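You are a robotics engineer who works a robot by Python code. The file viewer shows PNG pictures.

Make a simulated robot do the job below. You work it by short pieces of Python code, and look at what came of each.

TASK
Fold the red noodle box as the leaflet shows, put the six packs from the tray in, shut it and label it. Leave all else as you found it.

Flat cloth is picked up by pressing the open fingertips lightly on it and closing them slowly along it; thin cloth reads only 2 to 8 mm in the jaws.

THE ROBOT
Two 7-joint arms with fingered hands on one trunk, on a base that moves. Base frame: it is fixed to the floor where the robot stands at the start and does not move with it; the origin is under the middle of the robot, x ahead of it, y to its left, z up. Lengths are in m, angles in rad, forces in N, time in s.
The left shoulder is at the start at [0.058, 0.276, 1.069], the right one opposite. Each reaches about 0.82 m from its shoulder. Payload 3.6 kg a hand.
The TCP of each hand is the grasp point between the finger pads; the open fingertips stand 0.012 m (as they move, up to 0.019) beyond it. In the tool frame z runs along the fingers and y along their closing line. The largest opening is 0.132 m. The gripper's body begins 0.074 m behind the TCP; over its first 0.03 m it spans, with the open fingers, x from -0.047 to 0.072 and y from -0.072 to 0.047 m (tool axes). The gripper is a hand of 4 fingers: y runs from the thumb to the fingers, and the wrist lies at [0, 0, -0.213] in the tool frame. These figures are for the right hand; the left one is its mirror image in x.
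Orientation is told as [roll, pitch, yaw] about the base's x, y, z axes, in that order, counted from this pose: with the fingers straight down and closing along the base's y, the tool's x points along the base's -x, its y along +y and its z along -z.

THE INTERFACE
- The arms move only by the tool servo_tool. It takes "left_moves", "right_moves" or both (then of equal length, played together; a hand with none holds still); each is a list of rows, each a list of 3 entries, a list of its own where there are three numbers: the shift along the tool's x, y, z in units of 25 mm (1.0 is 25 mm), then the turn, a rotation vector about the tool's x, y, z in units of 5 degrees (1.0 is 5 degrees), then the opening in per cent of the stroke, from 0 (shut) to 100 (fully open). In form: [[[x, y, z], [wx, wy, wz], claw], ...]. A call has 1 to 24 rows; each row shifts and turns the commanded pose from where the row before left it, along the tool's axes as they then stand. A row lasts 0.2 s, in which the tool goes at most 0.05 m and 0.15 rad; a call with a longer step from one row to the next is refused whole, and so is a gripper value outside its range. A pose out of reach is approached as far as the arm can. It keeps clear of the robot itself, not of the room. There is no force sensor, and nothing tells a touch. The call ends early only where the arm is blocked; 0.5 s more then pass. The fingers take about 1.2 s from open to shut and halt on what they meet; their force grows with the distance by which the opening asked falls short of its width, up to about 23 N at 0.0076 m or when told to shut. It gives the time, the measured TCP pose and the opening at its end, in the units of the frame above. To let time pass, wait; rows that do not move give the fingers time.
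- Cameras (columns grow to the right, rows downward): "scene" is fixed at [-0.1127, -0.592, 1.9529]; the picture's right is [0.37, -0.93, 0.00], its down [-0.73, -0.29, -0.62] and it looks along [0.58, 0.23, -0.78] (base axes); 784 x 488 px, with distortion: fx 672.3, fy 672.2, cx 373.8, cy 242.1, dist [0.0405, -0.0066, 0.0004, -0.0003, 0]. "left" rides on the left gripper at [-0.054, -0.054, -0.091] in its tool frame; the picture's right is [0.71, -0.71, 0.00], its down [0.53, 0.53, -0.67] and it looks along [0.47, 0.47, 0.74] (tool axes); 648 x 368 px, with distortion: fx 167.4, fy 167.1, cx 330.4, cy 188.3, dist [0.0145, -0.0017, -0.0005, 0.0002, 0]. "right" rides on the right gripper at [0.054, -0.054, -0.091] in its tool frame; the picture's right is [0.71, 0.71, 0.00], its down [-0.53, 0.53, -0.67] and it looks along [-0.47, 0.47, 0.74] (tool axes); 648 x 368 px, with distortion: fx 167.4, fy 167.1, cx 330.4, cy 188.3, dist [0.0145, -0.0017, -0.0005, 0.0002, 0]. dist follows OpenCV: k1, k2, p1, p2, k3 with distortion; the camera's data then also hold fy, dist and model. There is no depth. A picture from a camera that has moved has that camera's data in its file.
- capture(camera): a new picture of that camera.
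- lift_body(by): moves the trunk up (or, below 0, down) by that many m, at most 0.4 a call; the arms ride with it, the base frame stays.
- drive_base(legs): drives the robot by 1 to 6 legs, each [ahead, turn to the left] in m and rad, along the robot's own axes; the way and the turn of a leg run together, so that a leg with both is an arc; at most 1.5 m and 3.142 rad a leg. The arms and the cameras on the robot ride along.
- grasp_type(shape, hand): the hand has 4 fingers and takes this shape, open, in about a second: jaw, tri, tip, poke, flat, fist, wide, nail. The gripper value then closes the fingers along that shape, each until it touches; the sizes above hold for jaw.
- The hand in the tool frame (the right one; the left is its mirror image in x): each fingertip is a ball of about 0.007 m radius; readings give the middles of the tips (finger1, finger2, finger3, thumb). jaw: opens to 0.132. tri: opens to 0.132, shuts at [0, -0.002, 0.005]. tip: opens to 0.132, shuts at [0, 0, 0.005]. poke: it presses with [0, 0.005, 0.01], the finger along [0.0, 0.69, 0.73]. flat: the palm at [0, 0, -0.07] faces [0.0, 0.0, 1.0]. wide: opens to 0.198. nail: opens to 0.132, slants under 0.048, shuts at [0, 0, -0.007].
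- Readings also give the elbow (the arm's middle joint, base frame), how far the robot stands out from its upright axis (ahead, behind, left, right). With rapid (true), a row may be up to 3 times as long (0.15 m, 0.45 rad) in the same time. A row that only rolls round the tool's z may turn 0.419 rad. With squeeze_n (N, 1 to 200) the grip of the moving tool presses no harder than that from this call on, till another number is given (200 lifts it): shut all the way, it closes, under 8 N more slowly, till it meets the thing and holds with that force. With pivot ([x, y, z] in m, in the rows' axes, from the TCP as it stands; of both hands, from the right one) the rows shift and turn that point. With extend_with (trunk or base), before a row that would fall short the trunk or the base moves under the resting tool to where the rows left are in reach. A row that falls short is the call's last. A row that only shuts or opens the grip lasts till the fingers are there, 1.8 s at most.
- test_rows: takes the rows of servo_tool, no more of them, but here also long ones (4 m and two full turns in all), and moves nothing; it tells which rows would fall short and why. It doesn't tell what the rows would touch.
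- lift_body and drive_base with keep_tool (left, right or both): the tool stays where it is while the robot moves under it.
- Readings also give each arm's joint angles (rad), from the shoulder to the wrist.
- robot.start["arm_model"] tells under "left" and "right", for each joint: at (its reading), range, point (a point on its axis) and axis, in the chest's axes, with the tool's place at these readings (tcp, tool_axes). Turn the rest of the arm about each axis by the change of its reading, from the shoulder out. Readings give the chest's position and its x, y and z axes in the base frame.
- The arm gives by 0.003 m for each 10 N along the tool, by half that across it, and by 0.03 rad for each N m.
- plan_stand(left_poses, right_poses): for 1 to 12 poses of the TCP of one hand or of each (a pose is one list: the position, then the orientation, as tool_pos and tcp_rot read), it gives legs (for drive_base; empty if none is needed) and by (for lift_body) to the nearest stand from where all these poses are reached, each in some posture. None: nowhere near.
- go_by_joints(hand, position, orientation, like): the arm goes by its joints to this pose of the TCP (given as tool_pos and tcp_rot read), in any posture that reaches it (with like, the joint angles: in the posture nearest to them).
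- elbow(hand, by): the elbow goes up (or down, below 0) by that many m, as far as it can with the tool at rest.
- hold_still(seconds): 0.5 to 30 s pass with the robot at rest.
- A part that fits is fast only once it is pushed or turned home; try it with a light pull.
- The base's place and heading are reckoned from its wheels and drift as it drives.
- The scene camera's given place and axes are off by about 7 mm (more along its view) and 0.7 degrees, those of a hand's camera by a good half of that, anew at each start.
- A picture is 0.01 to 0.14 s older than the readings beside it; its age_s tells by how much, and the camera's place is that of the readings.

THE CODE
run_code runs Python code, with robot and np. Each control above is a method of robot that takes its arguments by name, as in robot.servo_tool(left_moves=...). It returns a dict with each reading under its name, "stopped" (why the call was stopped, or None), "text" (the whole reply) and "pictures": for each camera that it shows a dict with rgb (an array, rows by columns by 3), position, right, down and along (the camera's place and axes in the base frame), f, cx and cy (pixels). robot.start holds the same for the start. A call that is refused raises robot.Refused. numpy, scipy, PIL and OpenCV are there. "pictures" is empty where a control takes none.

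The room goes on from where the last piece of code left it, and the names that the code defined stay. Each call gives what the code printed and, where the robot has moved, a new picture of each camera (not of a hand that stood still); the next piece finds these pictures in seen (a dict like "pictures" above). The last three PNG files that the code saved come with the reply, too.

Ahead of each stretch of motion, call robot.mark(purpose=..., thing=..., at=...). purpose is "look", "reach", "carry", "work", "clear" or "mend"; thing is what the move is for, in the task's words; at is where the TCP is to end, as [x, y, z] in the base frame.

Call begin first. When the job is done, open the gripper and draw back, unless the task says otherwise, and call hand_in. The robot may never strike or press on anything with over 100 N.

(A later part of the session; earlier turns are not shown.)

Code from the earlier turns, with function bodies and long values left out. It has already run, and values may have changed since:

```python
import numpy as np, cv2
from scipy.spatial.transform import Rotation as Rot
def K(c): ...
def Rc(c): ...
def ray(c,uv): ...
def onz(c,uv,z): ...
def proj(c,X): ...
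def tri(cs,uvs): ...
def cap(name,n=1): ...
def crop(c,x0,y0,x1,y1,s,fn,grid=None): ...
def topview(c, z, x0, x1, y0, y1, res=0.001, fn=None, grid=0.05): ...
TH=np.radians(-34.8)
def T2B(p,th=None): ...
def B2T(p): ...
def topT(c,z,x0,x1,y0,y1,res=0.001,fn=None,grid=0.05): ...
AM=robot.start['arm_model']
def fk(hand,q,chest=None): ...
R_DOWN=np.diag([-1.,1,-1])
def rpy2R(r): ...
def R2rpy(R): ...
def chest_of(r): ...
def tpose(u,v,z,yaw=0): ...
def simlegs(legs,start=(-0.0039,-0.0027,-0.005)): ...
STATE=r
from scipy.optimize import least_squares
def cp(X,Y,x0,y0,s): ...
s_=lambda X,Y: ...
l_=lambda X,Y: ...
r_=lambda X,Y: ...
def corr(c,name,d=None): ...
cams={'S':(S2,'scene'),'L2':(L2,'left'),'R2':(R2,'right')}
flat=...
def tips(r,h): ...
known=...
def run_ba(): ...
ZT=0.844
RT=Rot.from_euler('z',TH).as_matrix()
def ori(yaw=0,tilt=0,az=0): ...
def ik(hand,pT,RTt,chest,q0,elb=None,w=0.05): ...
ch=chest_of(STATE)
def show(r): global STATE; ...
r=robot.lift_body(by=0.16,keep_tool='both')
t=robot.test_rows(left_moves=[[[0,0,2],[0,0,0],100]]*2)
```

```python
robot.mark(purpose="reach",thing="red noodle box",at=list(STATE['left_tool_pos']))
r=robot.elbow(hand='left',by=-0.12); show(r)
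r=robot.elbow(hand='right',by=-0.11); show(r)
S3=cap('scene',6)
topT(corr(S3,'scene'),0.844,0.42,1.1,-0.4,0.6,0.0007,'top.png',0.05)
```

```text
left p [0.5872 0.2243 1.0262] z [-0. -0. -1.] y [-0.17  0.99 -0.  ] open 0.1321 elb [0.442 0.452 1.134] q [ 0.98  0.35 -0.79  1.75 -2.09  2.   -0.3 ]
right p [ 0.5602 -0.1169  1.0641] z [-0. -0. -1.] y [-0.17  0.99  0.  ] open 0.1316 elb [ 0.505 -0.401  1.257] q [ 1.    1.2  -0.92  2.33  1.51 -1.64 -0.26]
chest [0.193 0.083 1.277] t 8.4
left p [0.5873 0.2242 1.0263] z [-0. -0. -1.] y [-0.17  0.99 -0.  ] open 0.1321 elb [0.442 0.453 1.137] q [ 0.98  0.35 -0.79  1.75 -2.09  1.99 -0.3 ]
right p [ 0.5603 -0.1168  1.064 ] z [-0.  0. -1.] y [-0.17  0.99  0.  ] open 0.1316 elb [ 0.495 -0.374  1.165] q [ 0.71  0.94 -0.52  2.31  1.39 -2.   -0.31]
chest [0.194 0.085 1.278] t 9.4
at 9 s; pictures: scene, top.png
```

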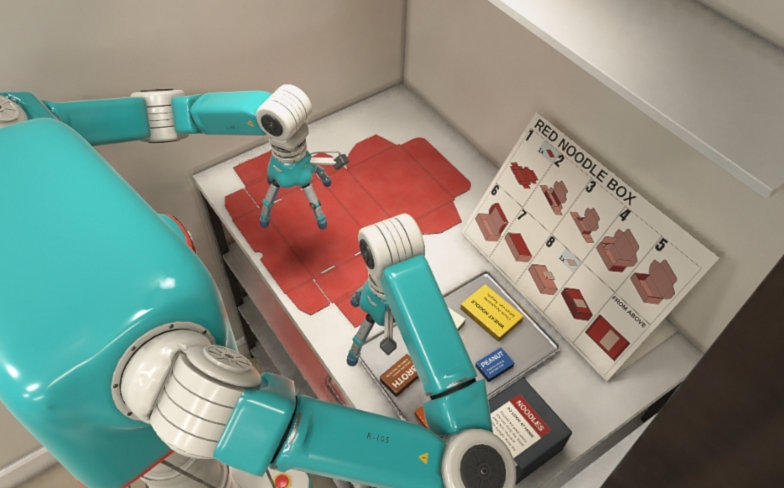

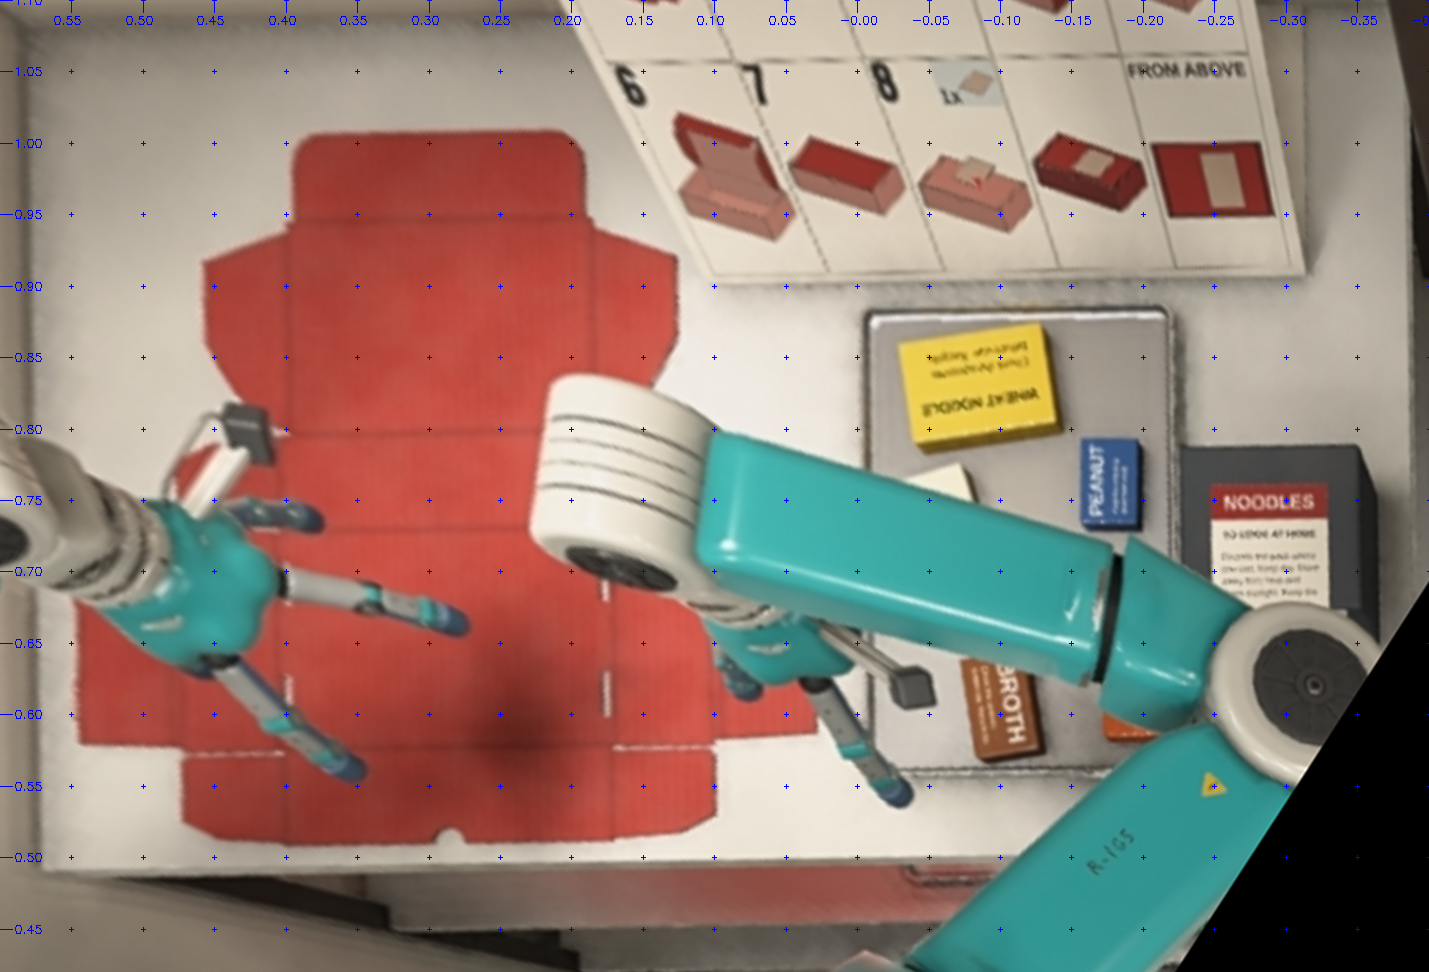

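```python
TH=np.radians(-33.95); RT=Rot.from_euler('z',TH).as_matrix()
def meas(h,r=None):
    r=r or STATE
    return B2T(r[h+'_tool_pos']),RT.T@rpy2R(r[h+'_tcp_rot'])
def tipsT(h,r=None):
    r=r or STATE; p,R=meas(h,r); return p+np.array(r[h+'_fingertips'])@R.T
CMD={h:[*meas(h),100.] for h in ('left','right')}
def resync(h):
    p,R=meas(h); CMD[h][0]=p; CMD[h][1]=R
def slerp(R0,R1,s): return R0@Rot.from_rotvec(s*Rot.from_matrix(R0.T@R1).as_rotvec()).as_matrix()
def nrows(a,b,step,rstep):
    d=np.linalg.norm(b[0]-a[0]); w=Rot.from_matrix(a[1].T@b[1]).as_rotvec(); n=np.linalg.norm(w)
    return max(1,int(np.ceil(d/step-1e-6)),int(np.ceil(n/rstep-1e-6)))
def path(h,wps,start=None):
    """wps: list of (p,R,open,step) with None = keep; step in m per row, or an int = number of rows"""
    cur=[np.array(x) if not np.isscalar(x) else x for x in (start or CMD[h])]; out=[]
    for w in wps:
        p,R,o,st=w
        nx=[cur[0] if p is None else np.array(p,float),cur[1] if R is None else R,cur[2] if o is None else o]
        n=st if isinstance(st,int) else nrows(cur,nx,st,0.14)
        for i in range(1,n+1):
            s=i/n; out.append((cur[0]+(nx[0]-cur[0])*s,slerp(cur[1],nx[1],s),cur[2]+(nx[2]-cur[2])*s))
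        cur=nx
    return out
def torows(h,poses,start=None):
    p,R,o=start or CMD[h]; rows=[]
    for p2,R2_,o2 in poses:
        rows.append([[float(x) for x in R.T@(p2-p)/0.025],[float(x) for x in Rot.from_matrix(R.T@R2_).as_rotvec()/np.radians(5)],float(np.clip(o2,0,100))]); p,R=p2,R2_
    return rows
def pad(P,n): return P+[P[-1]]*(n-len(P))
def test(left=None,right=None):
    for h,P in (('left',left),('right',right)):
        if P:
            idx=sorted(set(np.linspace(0,len(P)-1,min(24,len(P))).round().astype(int)))
            t=robot.test_rows(**{h+'_moves':torows(h,[P[i] for i in idx])}); print(h,len(P),t['text'].split('fingertips')[0][:600])
def go(left=None,right=None,quiet=False,**kw):
    n=max(len(left or []),len(right or [])); PP={h:pad(P,n) for h,P in (('left',left),('right',right)) if P}
    nc=int(np.ceil(n/24)); bounds=np.linspace(0,n,nc+1).round().astype(int)
    for a,b in zip(bounds[:-1],bounds[1:]):
        args={h+'_moves':torows(h,P[a:b]) for h,P in PP.items()}
        r=robot.servo_tool(**args,**kw)
        for h,P in PP.items(): CMD[h]=[P[b-1][0].copy(),P[b-1][1].copy(),P[b-1][2]]
        if r.get('stopped') or b==n:
            if quiet and not r.get('stopped'):
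                globals()['STATE']=r
            else: show(r)
            for h in PP:
                p,R=meas(h,r); e=p-CMD[h][0]; w=Rot.from_matrix(R@CMD[h][1].T).as_rotvec()
                if not quiet: print(' err',h,(e*1000).round(1),np.degrees(w).round(1))
            if r.get('stopped'): break
    return r
def mark(purpose,thing,pT): robot.mark(purpose=purpose,thing=thing,at=[float(x) for x in T2B(pT)])
for k in flat: pass
s=run_ba()
RL=ori(135,20,0)
def tip_local(f): 
    r_=0.007+0.066*f; return np.array([[-r_,0,0],[0,r_,0],[r_,0,0],[0,-r_,0]])+[0,0,0.005+0.028*f*(1-f)]
tl=tip_local(0.5)@RL.T; print(tl.round(4))
low=tl[np.argsort(tl[:,2])[:2]].mean(0)
pL=np.array([0.683,0.305,ZT+0.007+0.012])-low; print(pL)
RR=ori(0,15,0)
tipR=np.array([-0.0723,0,0.005])
pR=np.array([0.452,0.20,0.93])-RR@tipR; print(pR)
PL=path('left',[(pL+[0,0,0.03],RL,50,17),(pL,None,None,0.015)])
PR=path('right',[(pR,RR,100,len(PL))])
test(PL,PR)
ch=chest_of(STATE)
for h,p,R in (('left',pL,RL),('right',pR,RR),('right',pR-[0,0,0.11],RR)):
    q,err,pts=ik(h,p,R,ch,np.array(STATE[h+'_joint angles'])); print(h,err,q.round(2),pts[3].round(3),pts[5].round(3))
```

```text
rms 0.553384892580728 z 0.8450113873823332 0.002228895150672567
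[[ 0.0057 -0.0042 -0.0012 -0.004  -0.0023 -0.0031]
 [ 0.0001  0.002  -0.0008 -0.001  -0.0004 -0.0118]
 [ 0.0004  0.0002  0.0018  0.0027  0.0033  0.0005]]
liB [0.7268 0.5346]
BL [0.7344 0.3922]
FL [0.5786 0.3925]
FR [0.5788 0.1611]
sl1 [0.601  0.1663]
sl2 [0.6323 0.1654]
earFR [0.5315 0.0907]
riF [0.5874 0.0196]
riB [0.7278 0.0207]
dustR [0.9225 0.1129]
earBL [0.7829 0.4629]
sl3 [0.7119 0.3882]
earBR [0.7829 0.091 ]
brB [ 0.632  -0.0881  0.8594]
brC [ 0.5624 -0.1008  0.8664]
brD [ 0.5679 -0.1428  0.8659]
rice1 [ 0.7441 -0.029   0.8709]
rice2 [ 0.7591 -0.0954  0.8755]
rice3 [ 0.6647 -0.1221  0.8777]
rice4 [ 0.6563 -0.0478  0.8513]
[[-0.0225  0.0283 -0.021 ]
 [-0.0225 -0.0283 -0.021 ]
 [ 0.0307 -0.0283 -0.0016]
 [ 0.0307  0.0283 -0.0016]]
[0.70547428 0.305      0.8839501 ]
[0.38086947 0.2        0.91611701]
left 19 every row is in reach
left 
right 19 right hand would fall short: row 19 (row 19: the arm would meet the robot's body; short by 0.005 m and 0.0 rad; the last pose is in reach with the trunk moved by -0.5 m; with extend_with the robot looks for a place from which the rows are in reach)
right 
left 7.80991380084188e-05 [ 0.6   0.19 -0.46  1.41 -2.84  1.51  1.23] [0.371 0.419 1.038] [0.633 0.305 1.084]
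right 8.506750635573069e-05 [ 0.78 -0.17 -1.41  1.76  0.5  -1.98  0.4 ] [ 0.441 -0.058  1.058] [0.326 0.2   1.122]
right 0.00010563336712588468 [ 0.59 -0.16 -1.52  1.5   0.31 -1.7   0.3 ] [ 0.403 -0.079  1.023] [0.326 0.2   1.012]
at 9 s; pictures: scene
```

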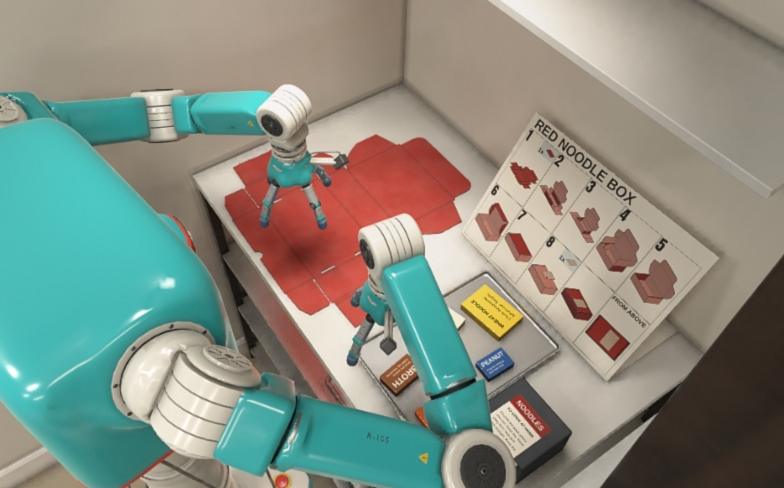

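```python
def front_path(RR,uh,v,ue,amax=118,tipR=np.array([-0.0723,0,0.005])):
    pts=[(ue-0.02,v,0.88),(ue-0.018,v,0.822),(ue+0.004,v,0.822)]
    for a in np.linspace(0,amax,9):
        a=np.radians(a); rr=0.056-0.008*min(1,a/1.0)
        pts.append((uh-rr*np.cos(a)-0.009*np.sin(a),v,ZT+rr*np.sin(a)-0.009*np.cos(a)))
    return [(np.array(p)-RR@tipR,RR,100.) for p in pts]
for yaw,tilt,az in [(0,0,0),(0,8,0),(0,15,0),(0,20,70),(0,30,70),(30,25,45),(45,30,60)]:
    RR=ori(yaw,tilt,az); P=front_path(RR,0.534,0.185,0.469); print(yaw,tilt,az); test(None,P)
```

```text
0 0 0
right 12 every row is in reach
right 
0 8 0
right 12 every row is in reach
right 
0 15 0
right 12 every row is in reach
right 
0 20 70
right 12 every row is in reach
right 
0 30 70
right 12 every row is in reach
right 
30 25 45
right 12 every row is in reach
right 
45 30 60
right 12 every row is in reach
right
at 9 s; pictures: scene
```

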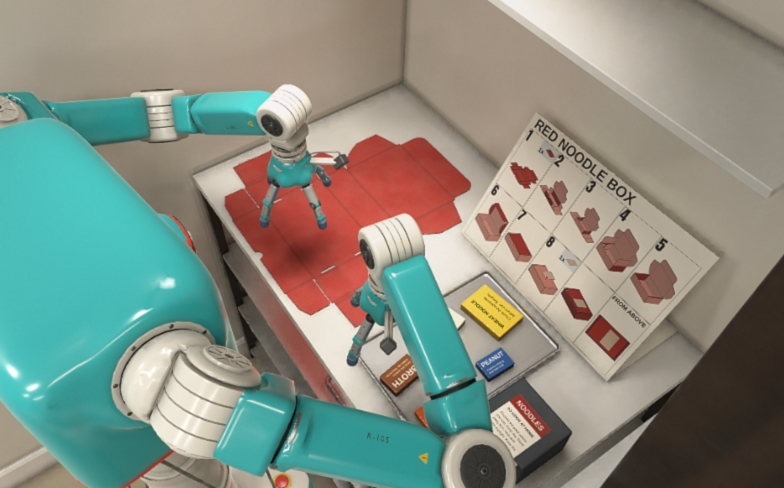

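```python
RR=ori(0,12,0)
PL=path('left',[(pL+[0,0,0.03],RL,50,17),(pL,None,None,0.015)])
PR=path('right',[(np.array([0.475,0.06,0.93])-RR@tipR,RR,100,11),(np.array([0.468,0.15,0.85])-RR@tipR,RR,100,5),(np.array([0.468,0.185,0.818])-RR@tipR,RR,100,3)])
test(PL,PR)
mark('reach','red noodle box',pL)
r=go(PL,PR)
print(tipsT('left').round(4)); print(tipsT('right').round(4)); print(r['left_fingertips'])
```

```text
left 19 every row is in reach
left 
right 19 every row is in reach
right 
left p [0.7036 0.3067 0.8868] z [ 0.35 -0.01 -0.94] y [-0.67 -0.71 -0.24] open 0.0661 elb [0.39  0.471 1.075] q [ 0.72  0.39 -0.75  1.44 -2.59  1.41  1.46]
right p [0.3961 0.1843 0.8104] z [ 0.21 -0.   -0.98] y [-0.  1. -0.] open 0.1316 elb [ 0.485 -0.061  1.094] q [ 0.99 -0.1  -1.74  1.56  0.74 -1.48  0.6 ]
chest [0.195 0.082 1.278] t 14.4
left joints allow a turn about the tool's z of [5.061, -1.745]
right joints allow a turn about the tool's z of [1.396, -0.698]
 err left [-1.9  1.7  2.8] [-0.3 -0.2 -0.2]
 err right [-0.2 -0.7  2.5] [-0.1  0.1  0.2]
[[0.679  0.3343 0.8733]
 [0.6786 0.278  0.8722]
 [0.7313 0.279  0.8918]
 [0.7326 0.3345 0.8916]]
[[0.3273 0.1843 0.7902]
 [0.3972 0.2566 0.8061]
 [0.4679 0.1843 0.8204]
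 [0.3977 0.1114 0.8056]]
[[-0.0391, 0.0001, 0.0041], [0.0002, 0.0404, 0.0053], [0.0392, -0.0001, 0.005], [0.0007, -0.0401, 0.0054]]
at 14 s; pictures: scene, right, left
```

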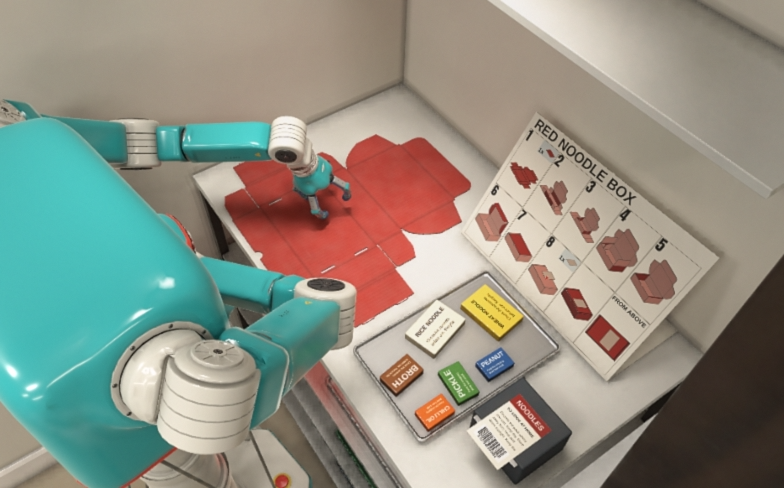

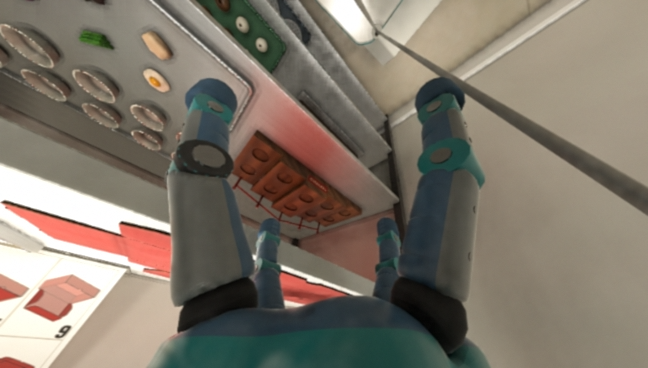

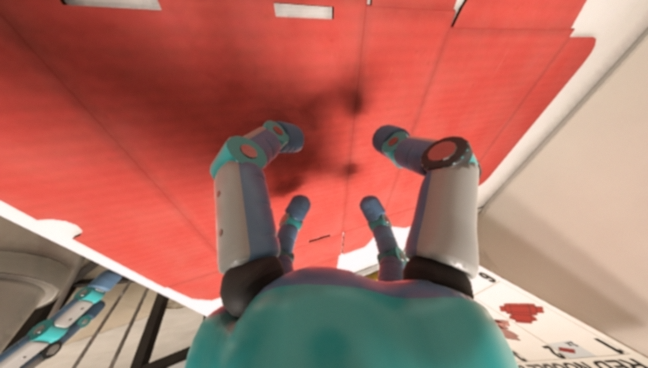

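```python
S4=cap('scene',12); R4=cap('right',6); L4=cap('left',6); ST4=STATE
crop(R4,0,150,400,330,4,'a.png',20)
crop(L4,0,0,648,330,2.5,'b.png',20)
crop(S4,340,260,590,488,6,'c.png',10)
```

```text
at 14 s; pictures: a.png, b.png, c.png
```

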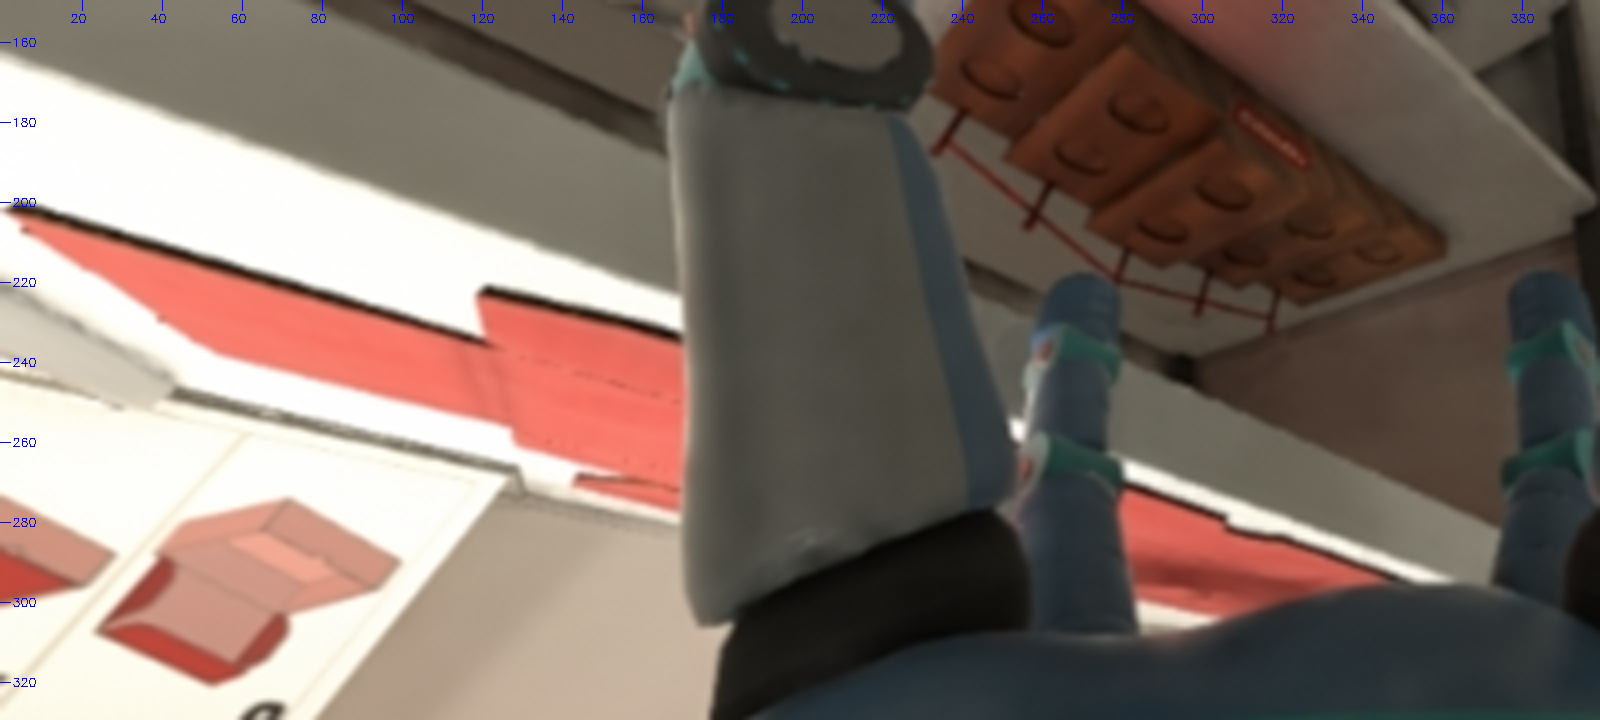

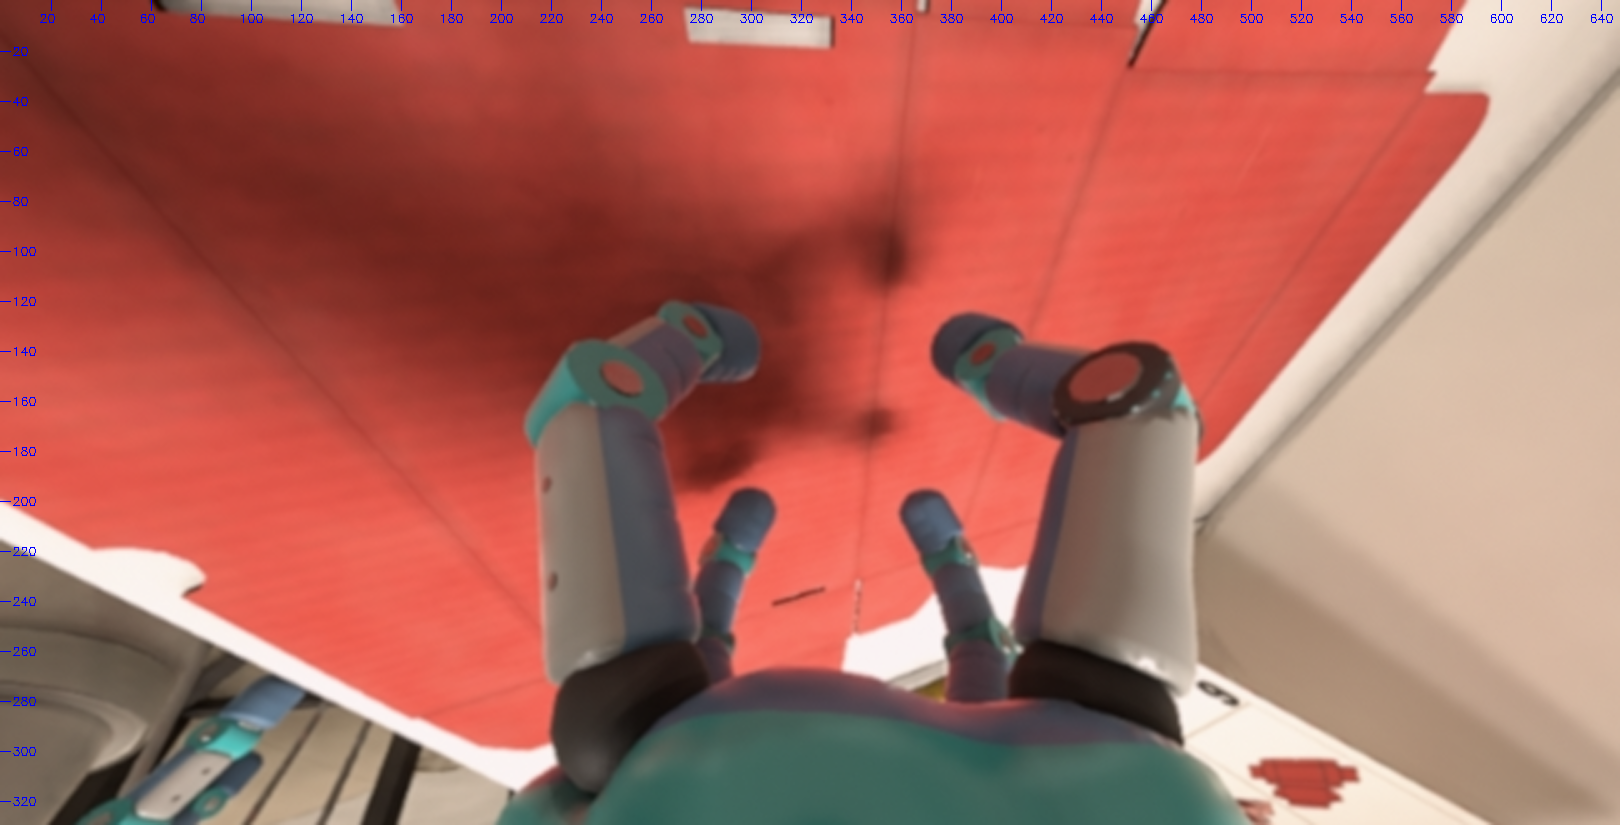

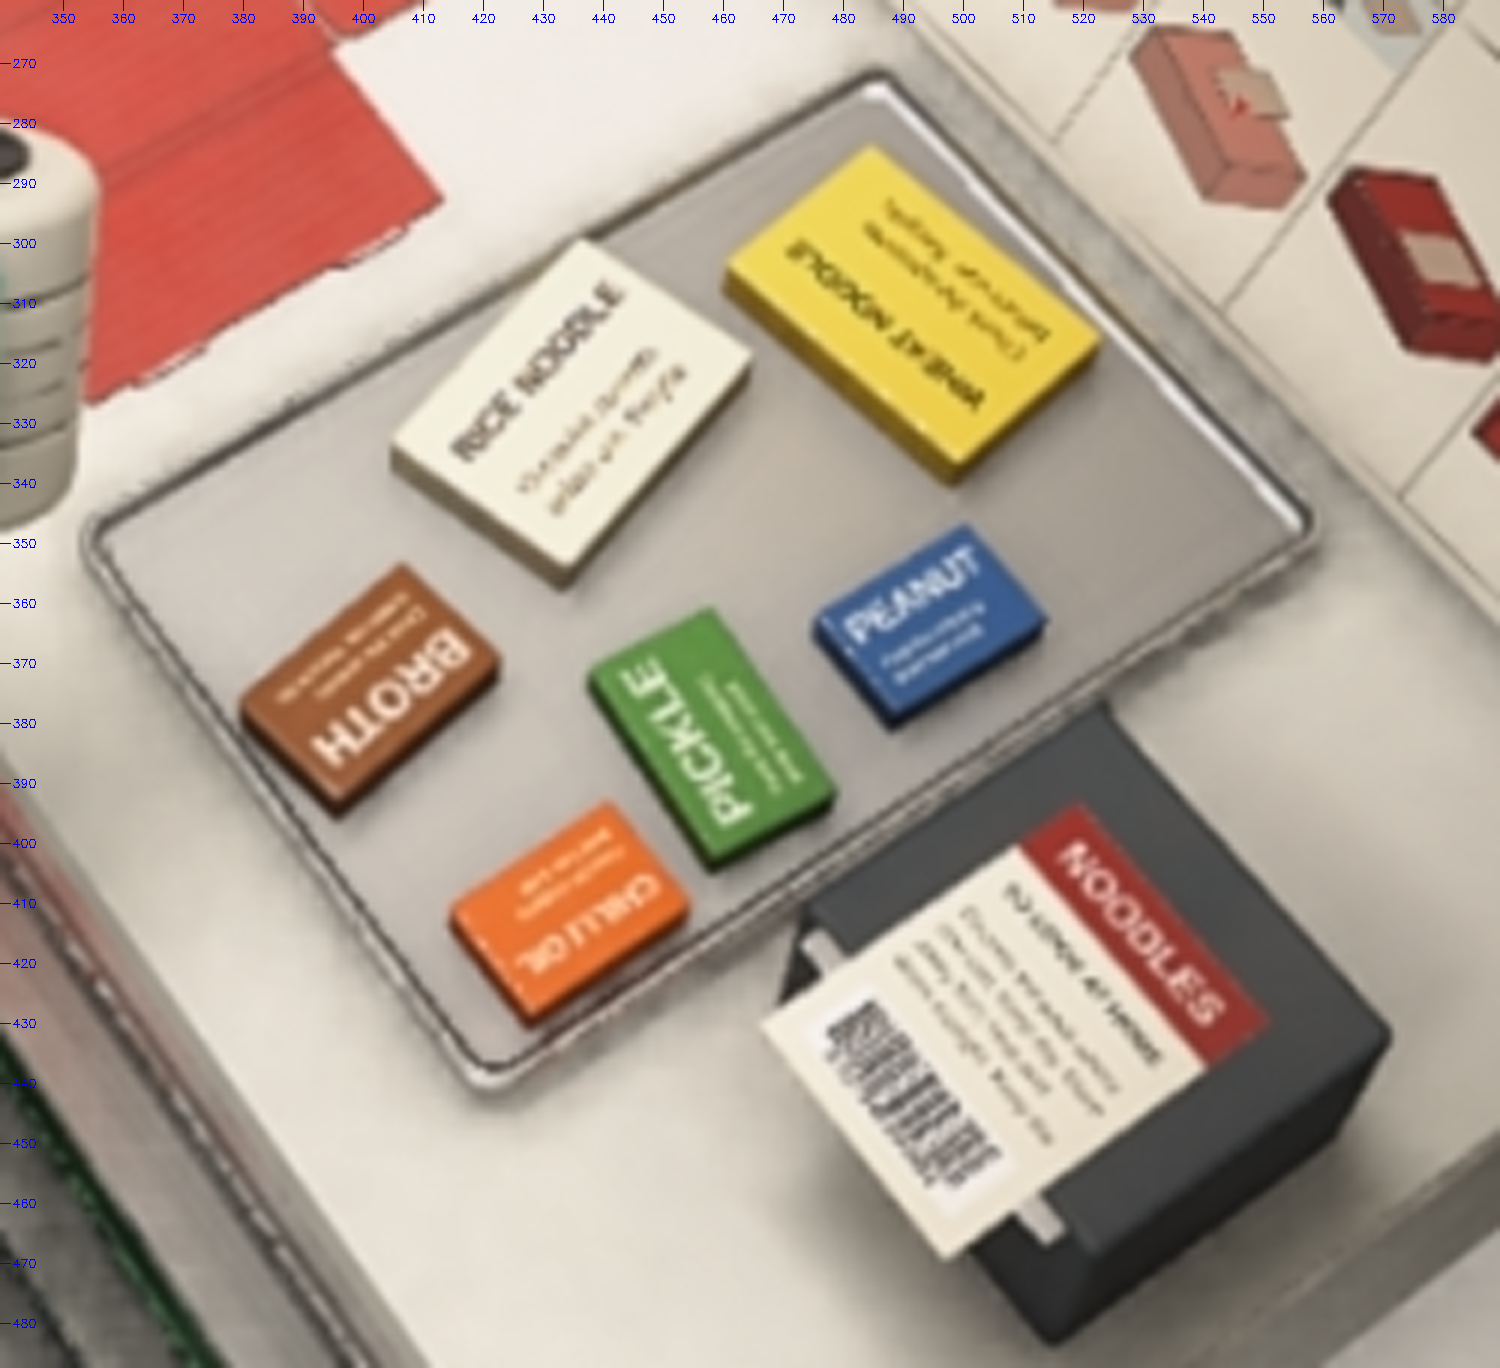

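```python
l4=lambda X,Y:cp(X,Y,0,0,2.5); r4=lambda X,Y:cp(X,Y,0,150,4)
cams['L4']=(L4,'left'); cams['R4']=(R4,'right')
flat['sl3']['L4']=l4(832,32); flat['BL']['L4']=l4(922,10); flat['earBR']['L4']=l4(846,637); flat['earFR']['L4']=l4(530,750)
flat['lidL']={'S':s_(1043,170),'L4':l4(1436,72)}
flat['riF']['R4']=r4(8,214); flat['earFR']['R4']=r4(478,297); flat['riB']['R4']=r4(220,354); flat['dustR']['R4']=r4(572,487)
s=run_ba()
for k in flat:
    for cn,uv in flat[k].items():
        c=corr(*cams[cn]); print(k,cn,B2T(onz(c,[uv],s.x[18])[0])[:2].round(4),end='; ')
    print()
```

```text
rms 3.6845475430225343 z 0.8505825235875647 0.0012438716574898877
[[ 0.0257  0.0158  0.0119  0.0114 -0.0194  0.0109]
 [-0.0036  0.0048 -0.0068 -0.0063  0.0116 -0.0237]
 [ 0.0025  0.003  -0.0056  0.0051  0.002   0.0073]]
liB [0.7242 0.5391]
BL [0.7347 0.3969]
FL [0.5775 0.3951]
FR [0.5793 0.1621]
sl1 [0.6017 0.1676]
sl2 [0.6333 0.1671]
earFR [0.5326 0.0909]
riF [0.5844 0.0197]
riB [0.7227 0.02  ]
dustR [0.9154 0.1118]
earBL [0.7809 0.4675]
sl3 [0.713  0.3926]
earBR [0.7578 0.0813]
lidL [0.9469 0.3914]
brB [ 0.6216 -0.0948  0.8816]
brC [ 0.557  -0.1037  0.8797]
brD [ 0.562  -0.145   0.8796]
rice1 [ 0.7323 -0.0359  0.8875]
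rice2 [ 0.7456 -0.1011  0.8927]
rice3 [ 0.6547 -0.1265  0.8945]
rice4 [ 0.642  -0.0595  0.8812]
liB S [0.7267 0.5398]; liB L2 [0.7235 0.5394]; 
BL S [0.7323 0.3937]; BL L2 [0.7334 0.3968]; BL L4 [0.7354 0.3969]; 
FL S [0.5786 0.3951]; FL L2 [0.5767 0.3956]; 
FR S [0.577  0.1622]; FR L2 [0.5811 0.1621]; FR R2 [0.5763 0.1623]; 
sl1 S [0.5992 0.1672]; sl1 L2 [0.6029 0.168 ]; sl1 R2 [0.5999 0.1656]; 
sl2 S [0.6294 0.1663]; sl2 L2 [0.635  0.1675]; sl2 R2 [0.6286 0.1645]; 
earFR S [0.5299 0.092 ]; earFR L2 [0.5348 0.0908]; earFR R2 [0.5284 0.0908]; earFR L4 [0.5319 0.0848]; earFR R4 [0.5302 0.0915]; 
riF S [0.5843 0.0204]; riF R2 [0.5841 0.0193]; riF R4 [0.5873 0.0188]; 
riB S [0.7217 0.0209]; riB R2 [0.7252 0.0189]; riB R4 [0.7171 0.0212]; 
dustR S [0.9135 0.1116]; dustR R2 [0.921  0.1104]; dustR R4 [0.9026 0.1124]; 
earBL S [0.7821 0.4671]; earBL L2 [0.7807 0.4679]; 
sl3 S [0.7098 0.3904]; sl3 L2 [0.711  0.3924]; sl3 L4 [0.7138 0.3926]; 
earBR S [0.7767 0.0906]; earBR R2 [0.7807 0.0894]; earBR L4 [0.7354 0.0924]; 
lidL S [0.9437 0.3857]; lidL L4 [0.9473 0.3914];
at 14 s; pictures: none, as the robot has not moved
```

```python
del flat['earBR']['L4']
tl4=tips(ST4,'left')
known+= [(tl4[1],'L4',l4(749,512),1.0),(tl4[2],'L4',l4(924,513),1.0),(tl4[0],'L4',l4(728,347),2.5),(tl4[3],'L4',l4(963,350),2.5)]
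tr4=tips(ST4,'right'); print(proj(R4,tr4),proj(L4,tl4))
known+= [(tr4[2],'R4',r4(1084,306),1.2),(tr4[1],'R4',r4(1543,303),1.2)]
s=run_ba(); print(s.fun[-24:].round(1))
for k in flat:
    for cn,uv in flat[k].items():
        c=corr(*cams[cn]); print(k,cn,B2T(onz(c,[uv],s.x[18])[0])[:2].round(4),end='; ')
    print()
```

```text
[[428.31886928 104.03681123]
 [385.33402706 223.95063133]
 [274.49268941 223.00799878]
 [228.79649837 102.1653001 ]] [[283.33932065 144.69023456]
 [295.28541407 205.55110844]
 [362.43943552 205.20313615]
 [375.84064966 143.55303552]]
rms 0.6740451380910557 z 0.8423339053747276 0.0005685629945551096
[[ 0.0049 -0.0017  0.0002 -0.0018 -0.0012  0.0021]
 [-0.0043  0.0018  0.0004  0.0032 -0.0016 -0.0084]
 [ 0.0012 -0.0014  0.0046 -0.0011  0.0012  0.0068]]
liB [0.7311 0.538 ]
BL [0.7382 0.3954]
FL [0.582  0.3962]
FR [0.581  0.1641]
sl1 [0.6033 0.1693]
sl2 [0.6348 0.1683]
earFR [0.5331 0.0938]
riF [0.5888 0.0223]
riB [0.7288 0.0218]
dustR [0.9249 0.1137]
earBL [0.7871 0.4663]
sl3 [0.7161 0.3914]
earBR [0.7849 0.0924]
lidL [0.9521 0.3865]
brB [ 0.6327 -0.0862  0.8561]
brC [ 0.5625 -0.0993  0.8648]
brD [ 0.5679 -0.141   0.8635]
rice1 [ 0.7455 -0.0276  0.8677]
rice2 [ 0.7601 -0.0942  0.8721]
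rice3 [ 0.6654 -0.1206  0.8741]
rice4 [ 0.6581 -0.0451  0.8462]
[-0.7  0.4 -1.5 -0.7 -2.9  1.3  2.  -0.5 -0.1 -0.4  1.4  1.5  1.4 -0.5
 -1.2 -0.7  0.1  1.4 -0.4  0.8  0.8 -0.1  0.4  0.7]
liB S [0.7312 0.539 ]; liB L2 [0.7311 0.5374]; 
BL S [0.7377 0.3946]; BL L2 [0.7383 0.3958]; BL L4 [0.7382 0.3954]; 
FL S [0.582  0.3955]; FL L2 [0.5818 0.3968]; 
FR S [0.5809 0.1638]; FR L2 [0.5812 0.1641]; FR R2 [0.5807 0.1652]; 
sl1 S [0.6034 0.1688]; sl1 L2 [0.6031 0.1695]; sl1 R2 [0.6044 0.1687]; 
sl2 S [0.6341 0.168 ]; sl2 L2 [0.6352 0.1684]; sl2 R2 [0.6331 0.1677]; 
earFR S [0.5332 0.0935]; earFR L2 [0.5333 0.0936]; earFR R2 [0.5329 0.0934]; earFR L4 [0.533  0.0948]; earFR R4 [0.5334 0.0938]; 
riF S [0.5886 0.0217]; riF R2 [0.5884 0.022 ]; riF R4 [0.59   0.0219]; 
riB S [0.7289 0.0223]; riB R2 [0.7294 0.022 ]; riB R4 [0.7249 0.0226]; 
dustR S [0.9244 0.1135]; dustR R2 [0.9266 0.1146]; dustR R4 [0.9307 0.1138]; 
earBL S [0.7878 0.4674]; earBL L2 [0.787  0.4658]; 
sl3 S [0.7149 0.3913]; sl3 L2 [0.7158 0.3917]; sl3 L4 [0.7163 0.3913]; 
earBR S [0.7847 0.0923]; earBR R2 [0.7853 0.0928]; 
lidL S [0.9526 0.3874]; lidL L4 [0.952  0.3864];
at 14 s; pictures: none, as the robot has not moved
```

```python
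ZB=0.8423; ZT=0.8405
resync('left'); resync('right')
p0=CMD['left'][0].copy()
mark('reach','red noodle box',p0-[0,0,0.026])
r=go(path('left',[(p0-[0,0,0.018],None,None,2),(p0-[0,0,0.026],None,None,2)]))
print(tipsT('left').round(4)); print(r['left_fingertips'])
```

```text
left p [0.7035 0.3066 0.8649] z [ 0.34 -0.   -0.94] y [-0.67 -0.71 -0.24] open 0.0664 elb [0.386 0.464 1.073] q [ 0.71  0.37 -0.77  1.37 -2.6   1.35  1.44]
right p [0.3958 0.184  0.8103] z [ 0.21 -0.   -0.98] y [-0.  1. -0.] open 0.1316 elb [ 0.485 -0.061  1.094] q [ 0.99 -0.1  -1.74  1.56  0.74 -1.48  0.6 ]
chest [0.194 0.08  1.278] t 15.7
left joints allow a turn about the tool's z of [5.061, -1.745]
 err left [-0.  -0.1  4.1] [0.2 0.1 0.1]
[[0.6788 0.3352 0.8505]
 [0.6795 0.2793 0.8511]
 [0.7313 0.2789 0.8698]
 [0.7325 0.3344 0.8697]]
[[-0.0402, -0.0003, 0.005], [0.0, 0.0386, 0.0048], [0.0392, -0.0001, 0.005], [0.0007, -0.0401, 0.0054]]
at 16 s; pictures: scene, left
```

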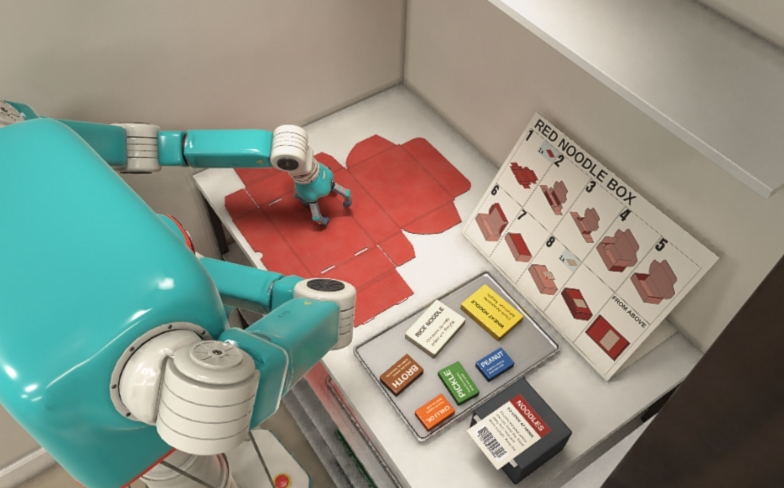

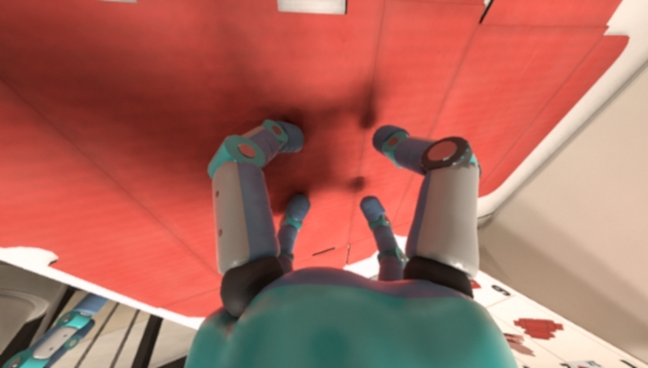

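```python
p0=CMD['left'][0].copy(); p1=p0+[-0.046,-0.015,0.0012]
mark('carry','red noodle box',p1)
r=go(path('left',[(p0+[-0.004,-0.001,0.0012],None,None,1),(p1,None,None,0.011)]))
print(tipsT('left').round(4))
S5=cap('scene',4)
topT(corr(S5,'scene'),ZB,0.42,1.1,-0.1,0.6,0.0007,'top.png',0.05)
```

```text
left p [0.66   0.2906 0.8653] z [ 0.35 -0.   -0.94] y [-0.66 -0.71 -0.25] open 0.0653 elb [0.367 0.481 1.058] q [ 0.63  0.42 -0.83  1.58 -2.64  1.42  1.57]
right p [0.3961 0.1842 0.8104] z [ 0.21 -0.   -0.98] y [-0.  1. -0.] open 0.1316 elb [ 0.485 -0.061  1.094] q [ 0.99 -0.1  -1.74  1.56  0.74 -1.48  0.6 ]
chest [0.195 0.08  1.278] t 17.4
left joints allow a turn about the tool's z of [5.934, -1.571]
 err left [ 2.4 -1.1  3.3] [ 0.2 -0.2  0. ]
[[0.6356 0.3182 0.8513]
 [0.636  0.2634 0.8513]
 [0.6877 0.2629 0.8703]
 [0.689  0.3184 0.8702]]
at 17 s; pictures: scene, left, top.png
```

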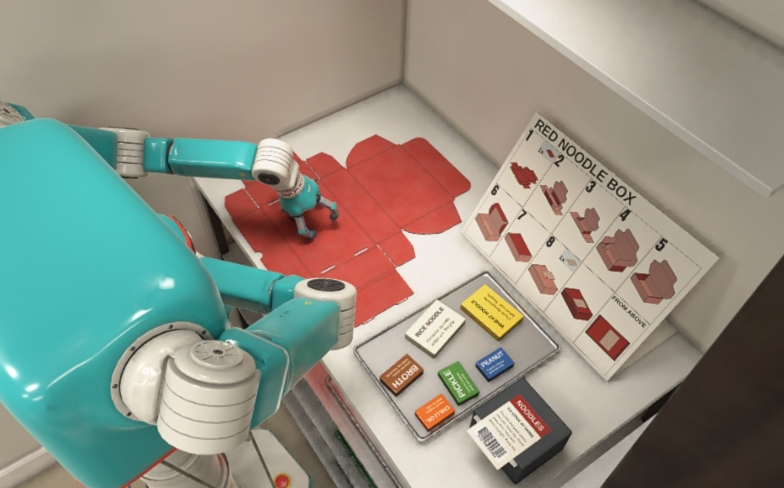

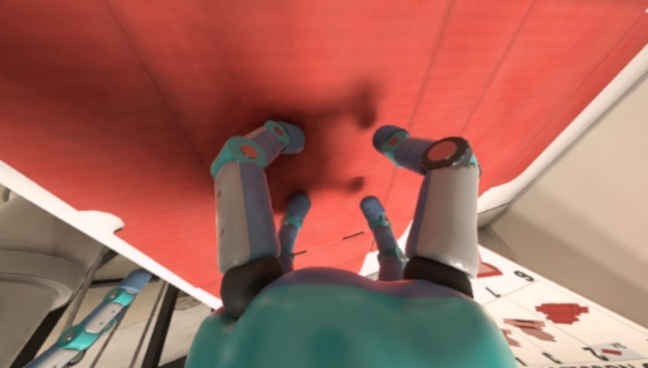

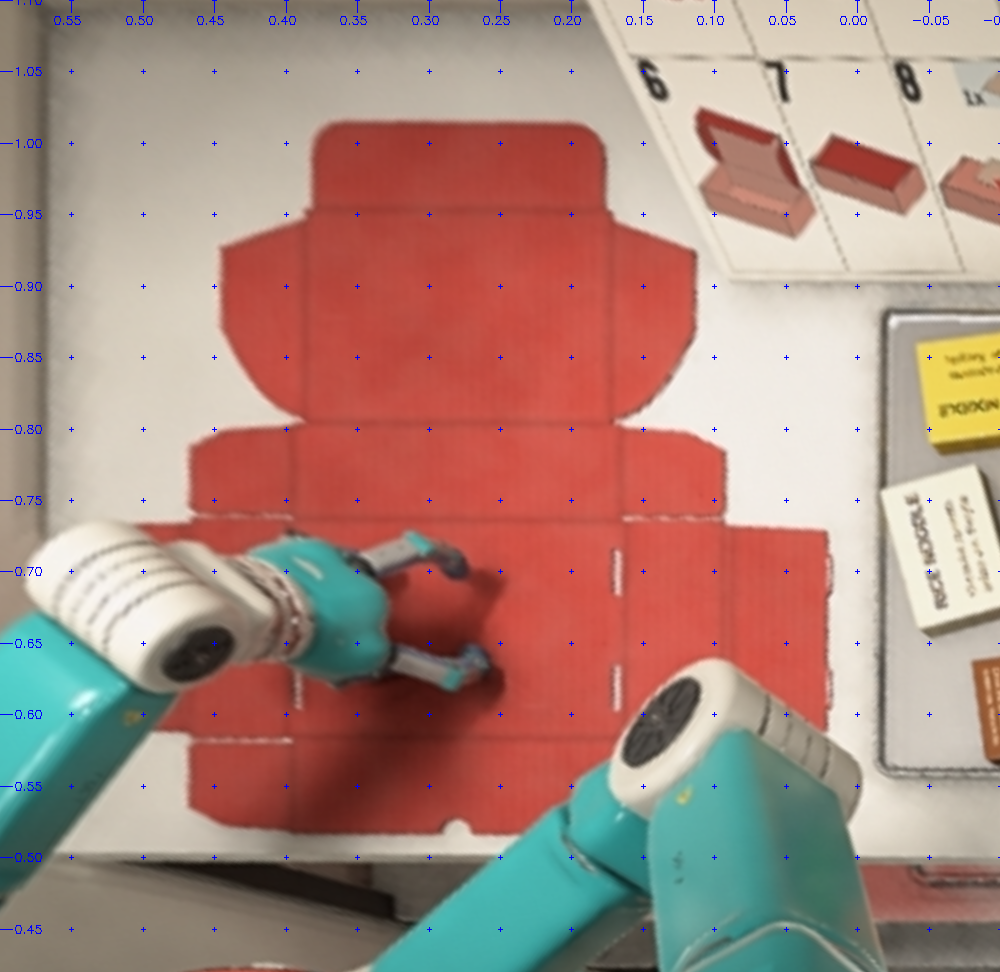

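```python
def shift_between(a,b,box):
    x0,y0,x1,y1=box
    f=lambda c:(c['rgb'][y0:y1,x0:x1,1].astype(np.float32))
    W=np.eye(2,3,dtype=np.float32); cc,W=cv2.findTransformECC(f(a),f(b),W,cv2.MOTION_TRANSLATION); return W[:,2]
print(shift_between(S4,S5,(360,125,475,240)),shift_between(S4,S5,(400,280,540,400)))
for yaw in (90,-90):
    RN=ori(yaw,0,0); print(yaw)
    P=path('right',[([0.40,0.185,0.89],None,None,0.04),([0.50,0.185,0.90],RN,None,0.03),([0.52,0.185,0.85],RN,None,0.03)]); test(None,P)
crop(L4,260,110,420,230,8,'a.png',10)
```

```text
[-0.00655786  0.02033163] [-0.00208419  0.00045669]
90
right 16 every row is in reach
right 
-90
right 16 every row is in reach
right
at 17 s; pictures: scene, a.png
```

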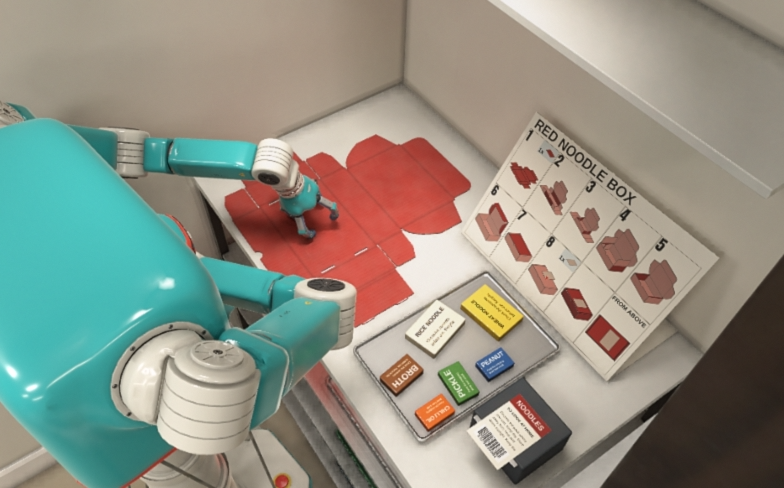

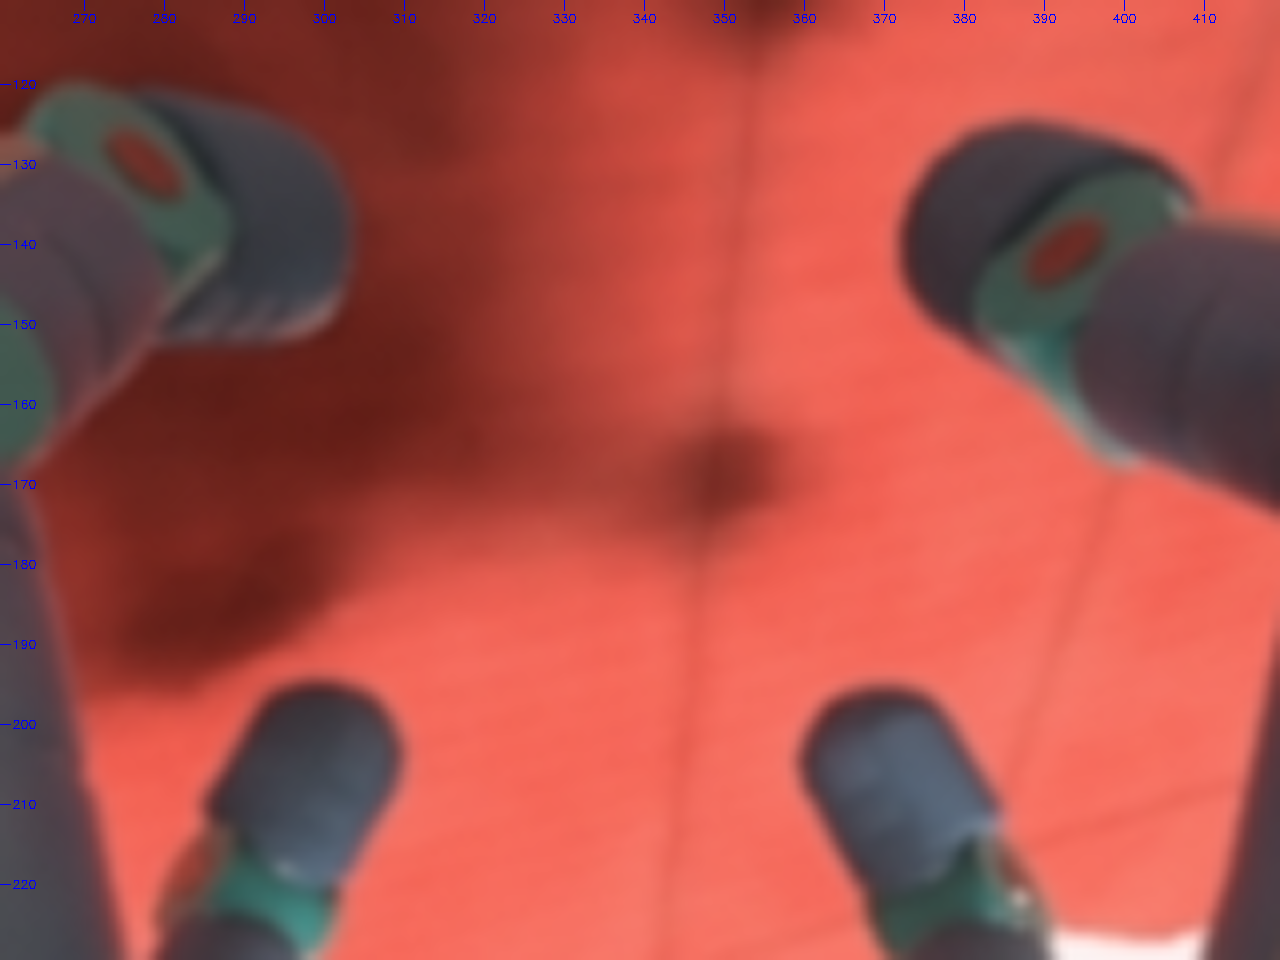

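```python
RN=ori(90,0,0)
mark('reach','front wall of the red noodle box',[0.52,0.20,0.872])
P=path('right',[([0.405,0.185,0.875],ori(20,8,0),None,3),([0.47,0.195,0.89],ori(60,3,0),None,5),([0.52,0.20,0.875],RN,None,4)])
r=go(None,P,quiet=True)
r=robot.grasp_type(shape='nail',hand='right'); show(r); print(r['right_fingertips'])
r=go(None,path('right',[(None,None,30,1)])); print(r['right_fingertips']); print(tipsT('right').round(4))
```

```text
left p [0.6597 0.2902 0.8651] z [ 0.34 -0.   -0.94] y [-0.67 -0.7  -0.24] open 0.0663 elb [0.367 0.478 1.058] q [ 0.64  0.42 -0.83  1.58 -2.64  1.42  1.57]
right p [0.5179 0.1997 0.8746] z [ 0.01 -0.   -1.  ] y [-1.    0.01 -0.01] open 0.1317 elb [ 0.545 -0.067  1.19 ] q [ 1.32  0.06 -1.62  1.38  1.3  -1.24 -1.35]
chest [0.195 0.08  1.278] t 21.1
[[0.096, 0.0003, -0.0084], [-0.0005, 0.0723, 0.0044], [-0.0963, -0.0001, -0.0086], [-0.0003, -0.0729, 0.0051]]
left p [0.6594 0.2901 0.8654] z [ 0.34 -0.   -0.94] y [-0.67 -0.7  -0.24] open 0.0665 elb [0.366 0.478 1.059] q [ 0.64  0.42 -0.83  1.58 -2.64  1.42  1.57]
right p [0.5179 0.1997 0.8745] z [ 0.01 -0.   -1.  ] y [-1.    0.01 -0.01] open 0.0389 elb [ 0.545 -0.067  1.19 ] q [ 1.32  0.06 -1.62  1.38  1.3  -1.24 -1.35]
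chest [0.195 0.08  1.278] t 23.6
right joints allow a turn about the tool's z of [4.712, -1.571]
 err right [-2.1 -0.3 -0.5] [-0.1 -0.3 -0.4]
[[0.0939, -0.0003, -0.008], [0.0, 0.0251, -0.0072], [-0.0943, -0.0003, -0.0079], [0.0001, -0.0281, -0.0076]]
[[0.5175 0.1058 0.8827]
 [0.4927 0.1998 0.8815]
 [0.5187 0.294  0.8822]
 [0.5459 0.1994 0.8823]]
at 24 s; pictures: scene, right
```

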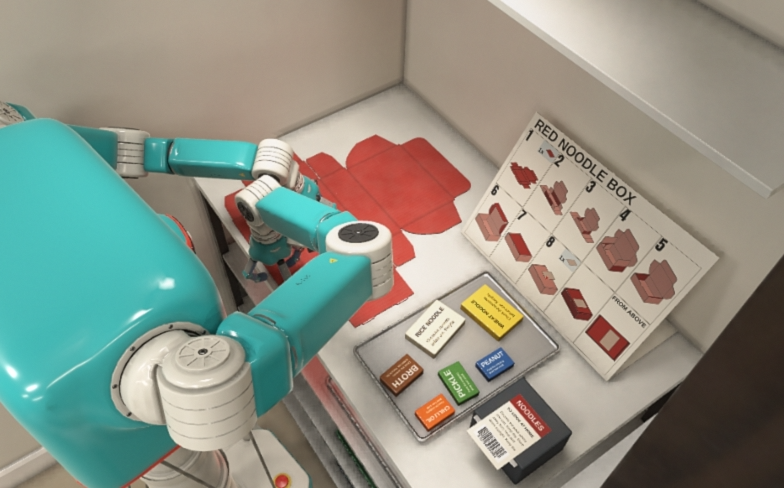

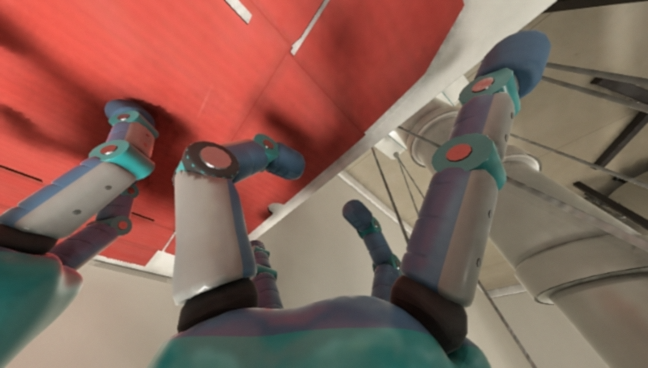

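```python
R5=cap('right',8)
crop(R5,160,100,420,290,6,'a.png',10)
c=corr(R5,'right'); print(proj(c,tips(STATE,'right')))
crop(R5,0,60,200,290,6,'b.png',10)
```

```text
[[501.31749009  66.28547979]
 [353.18198343 210.7932275 ]
 [255.99998422 246.85195756]
 [293.42225213 168.75104113]]
at 24 s; pictures: a.png, b.png
```

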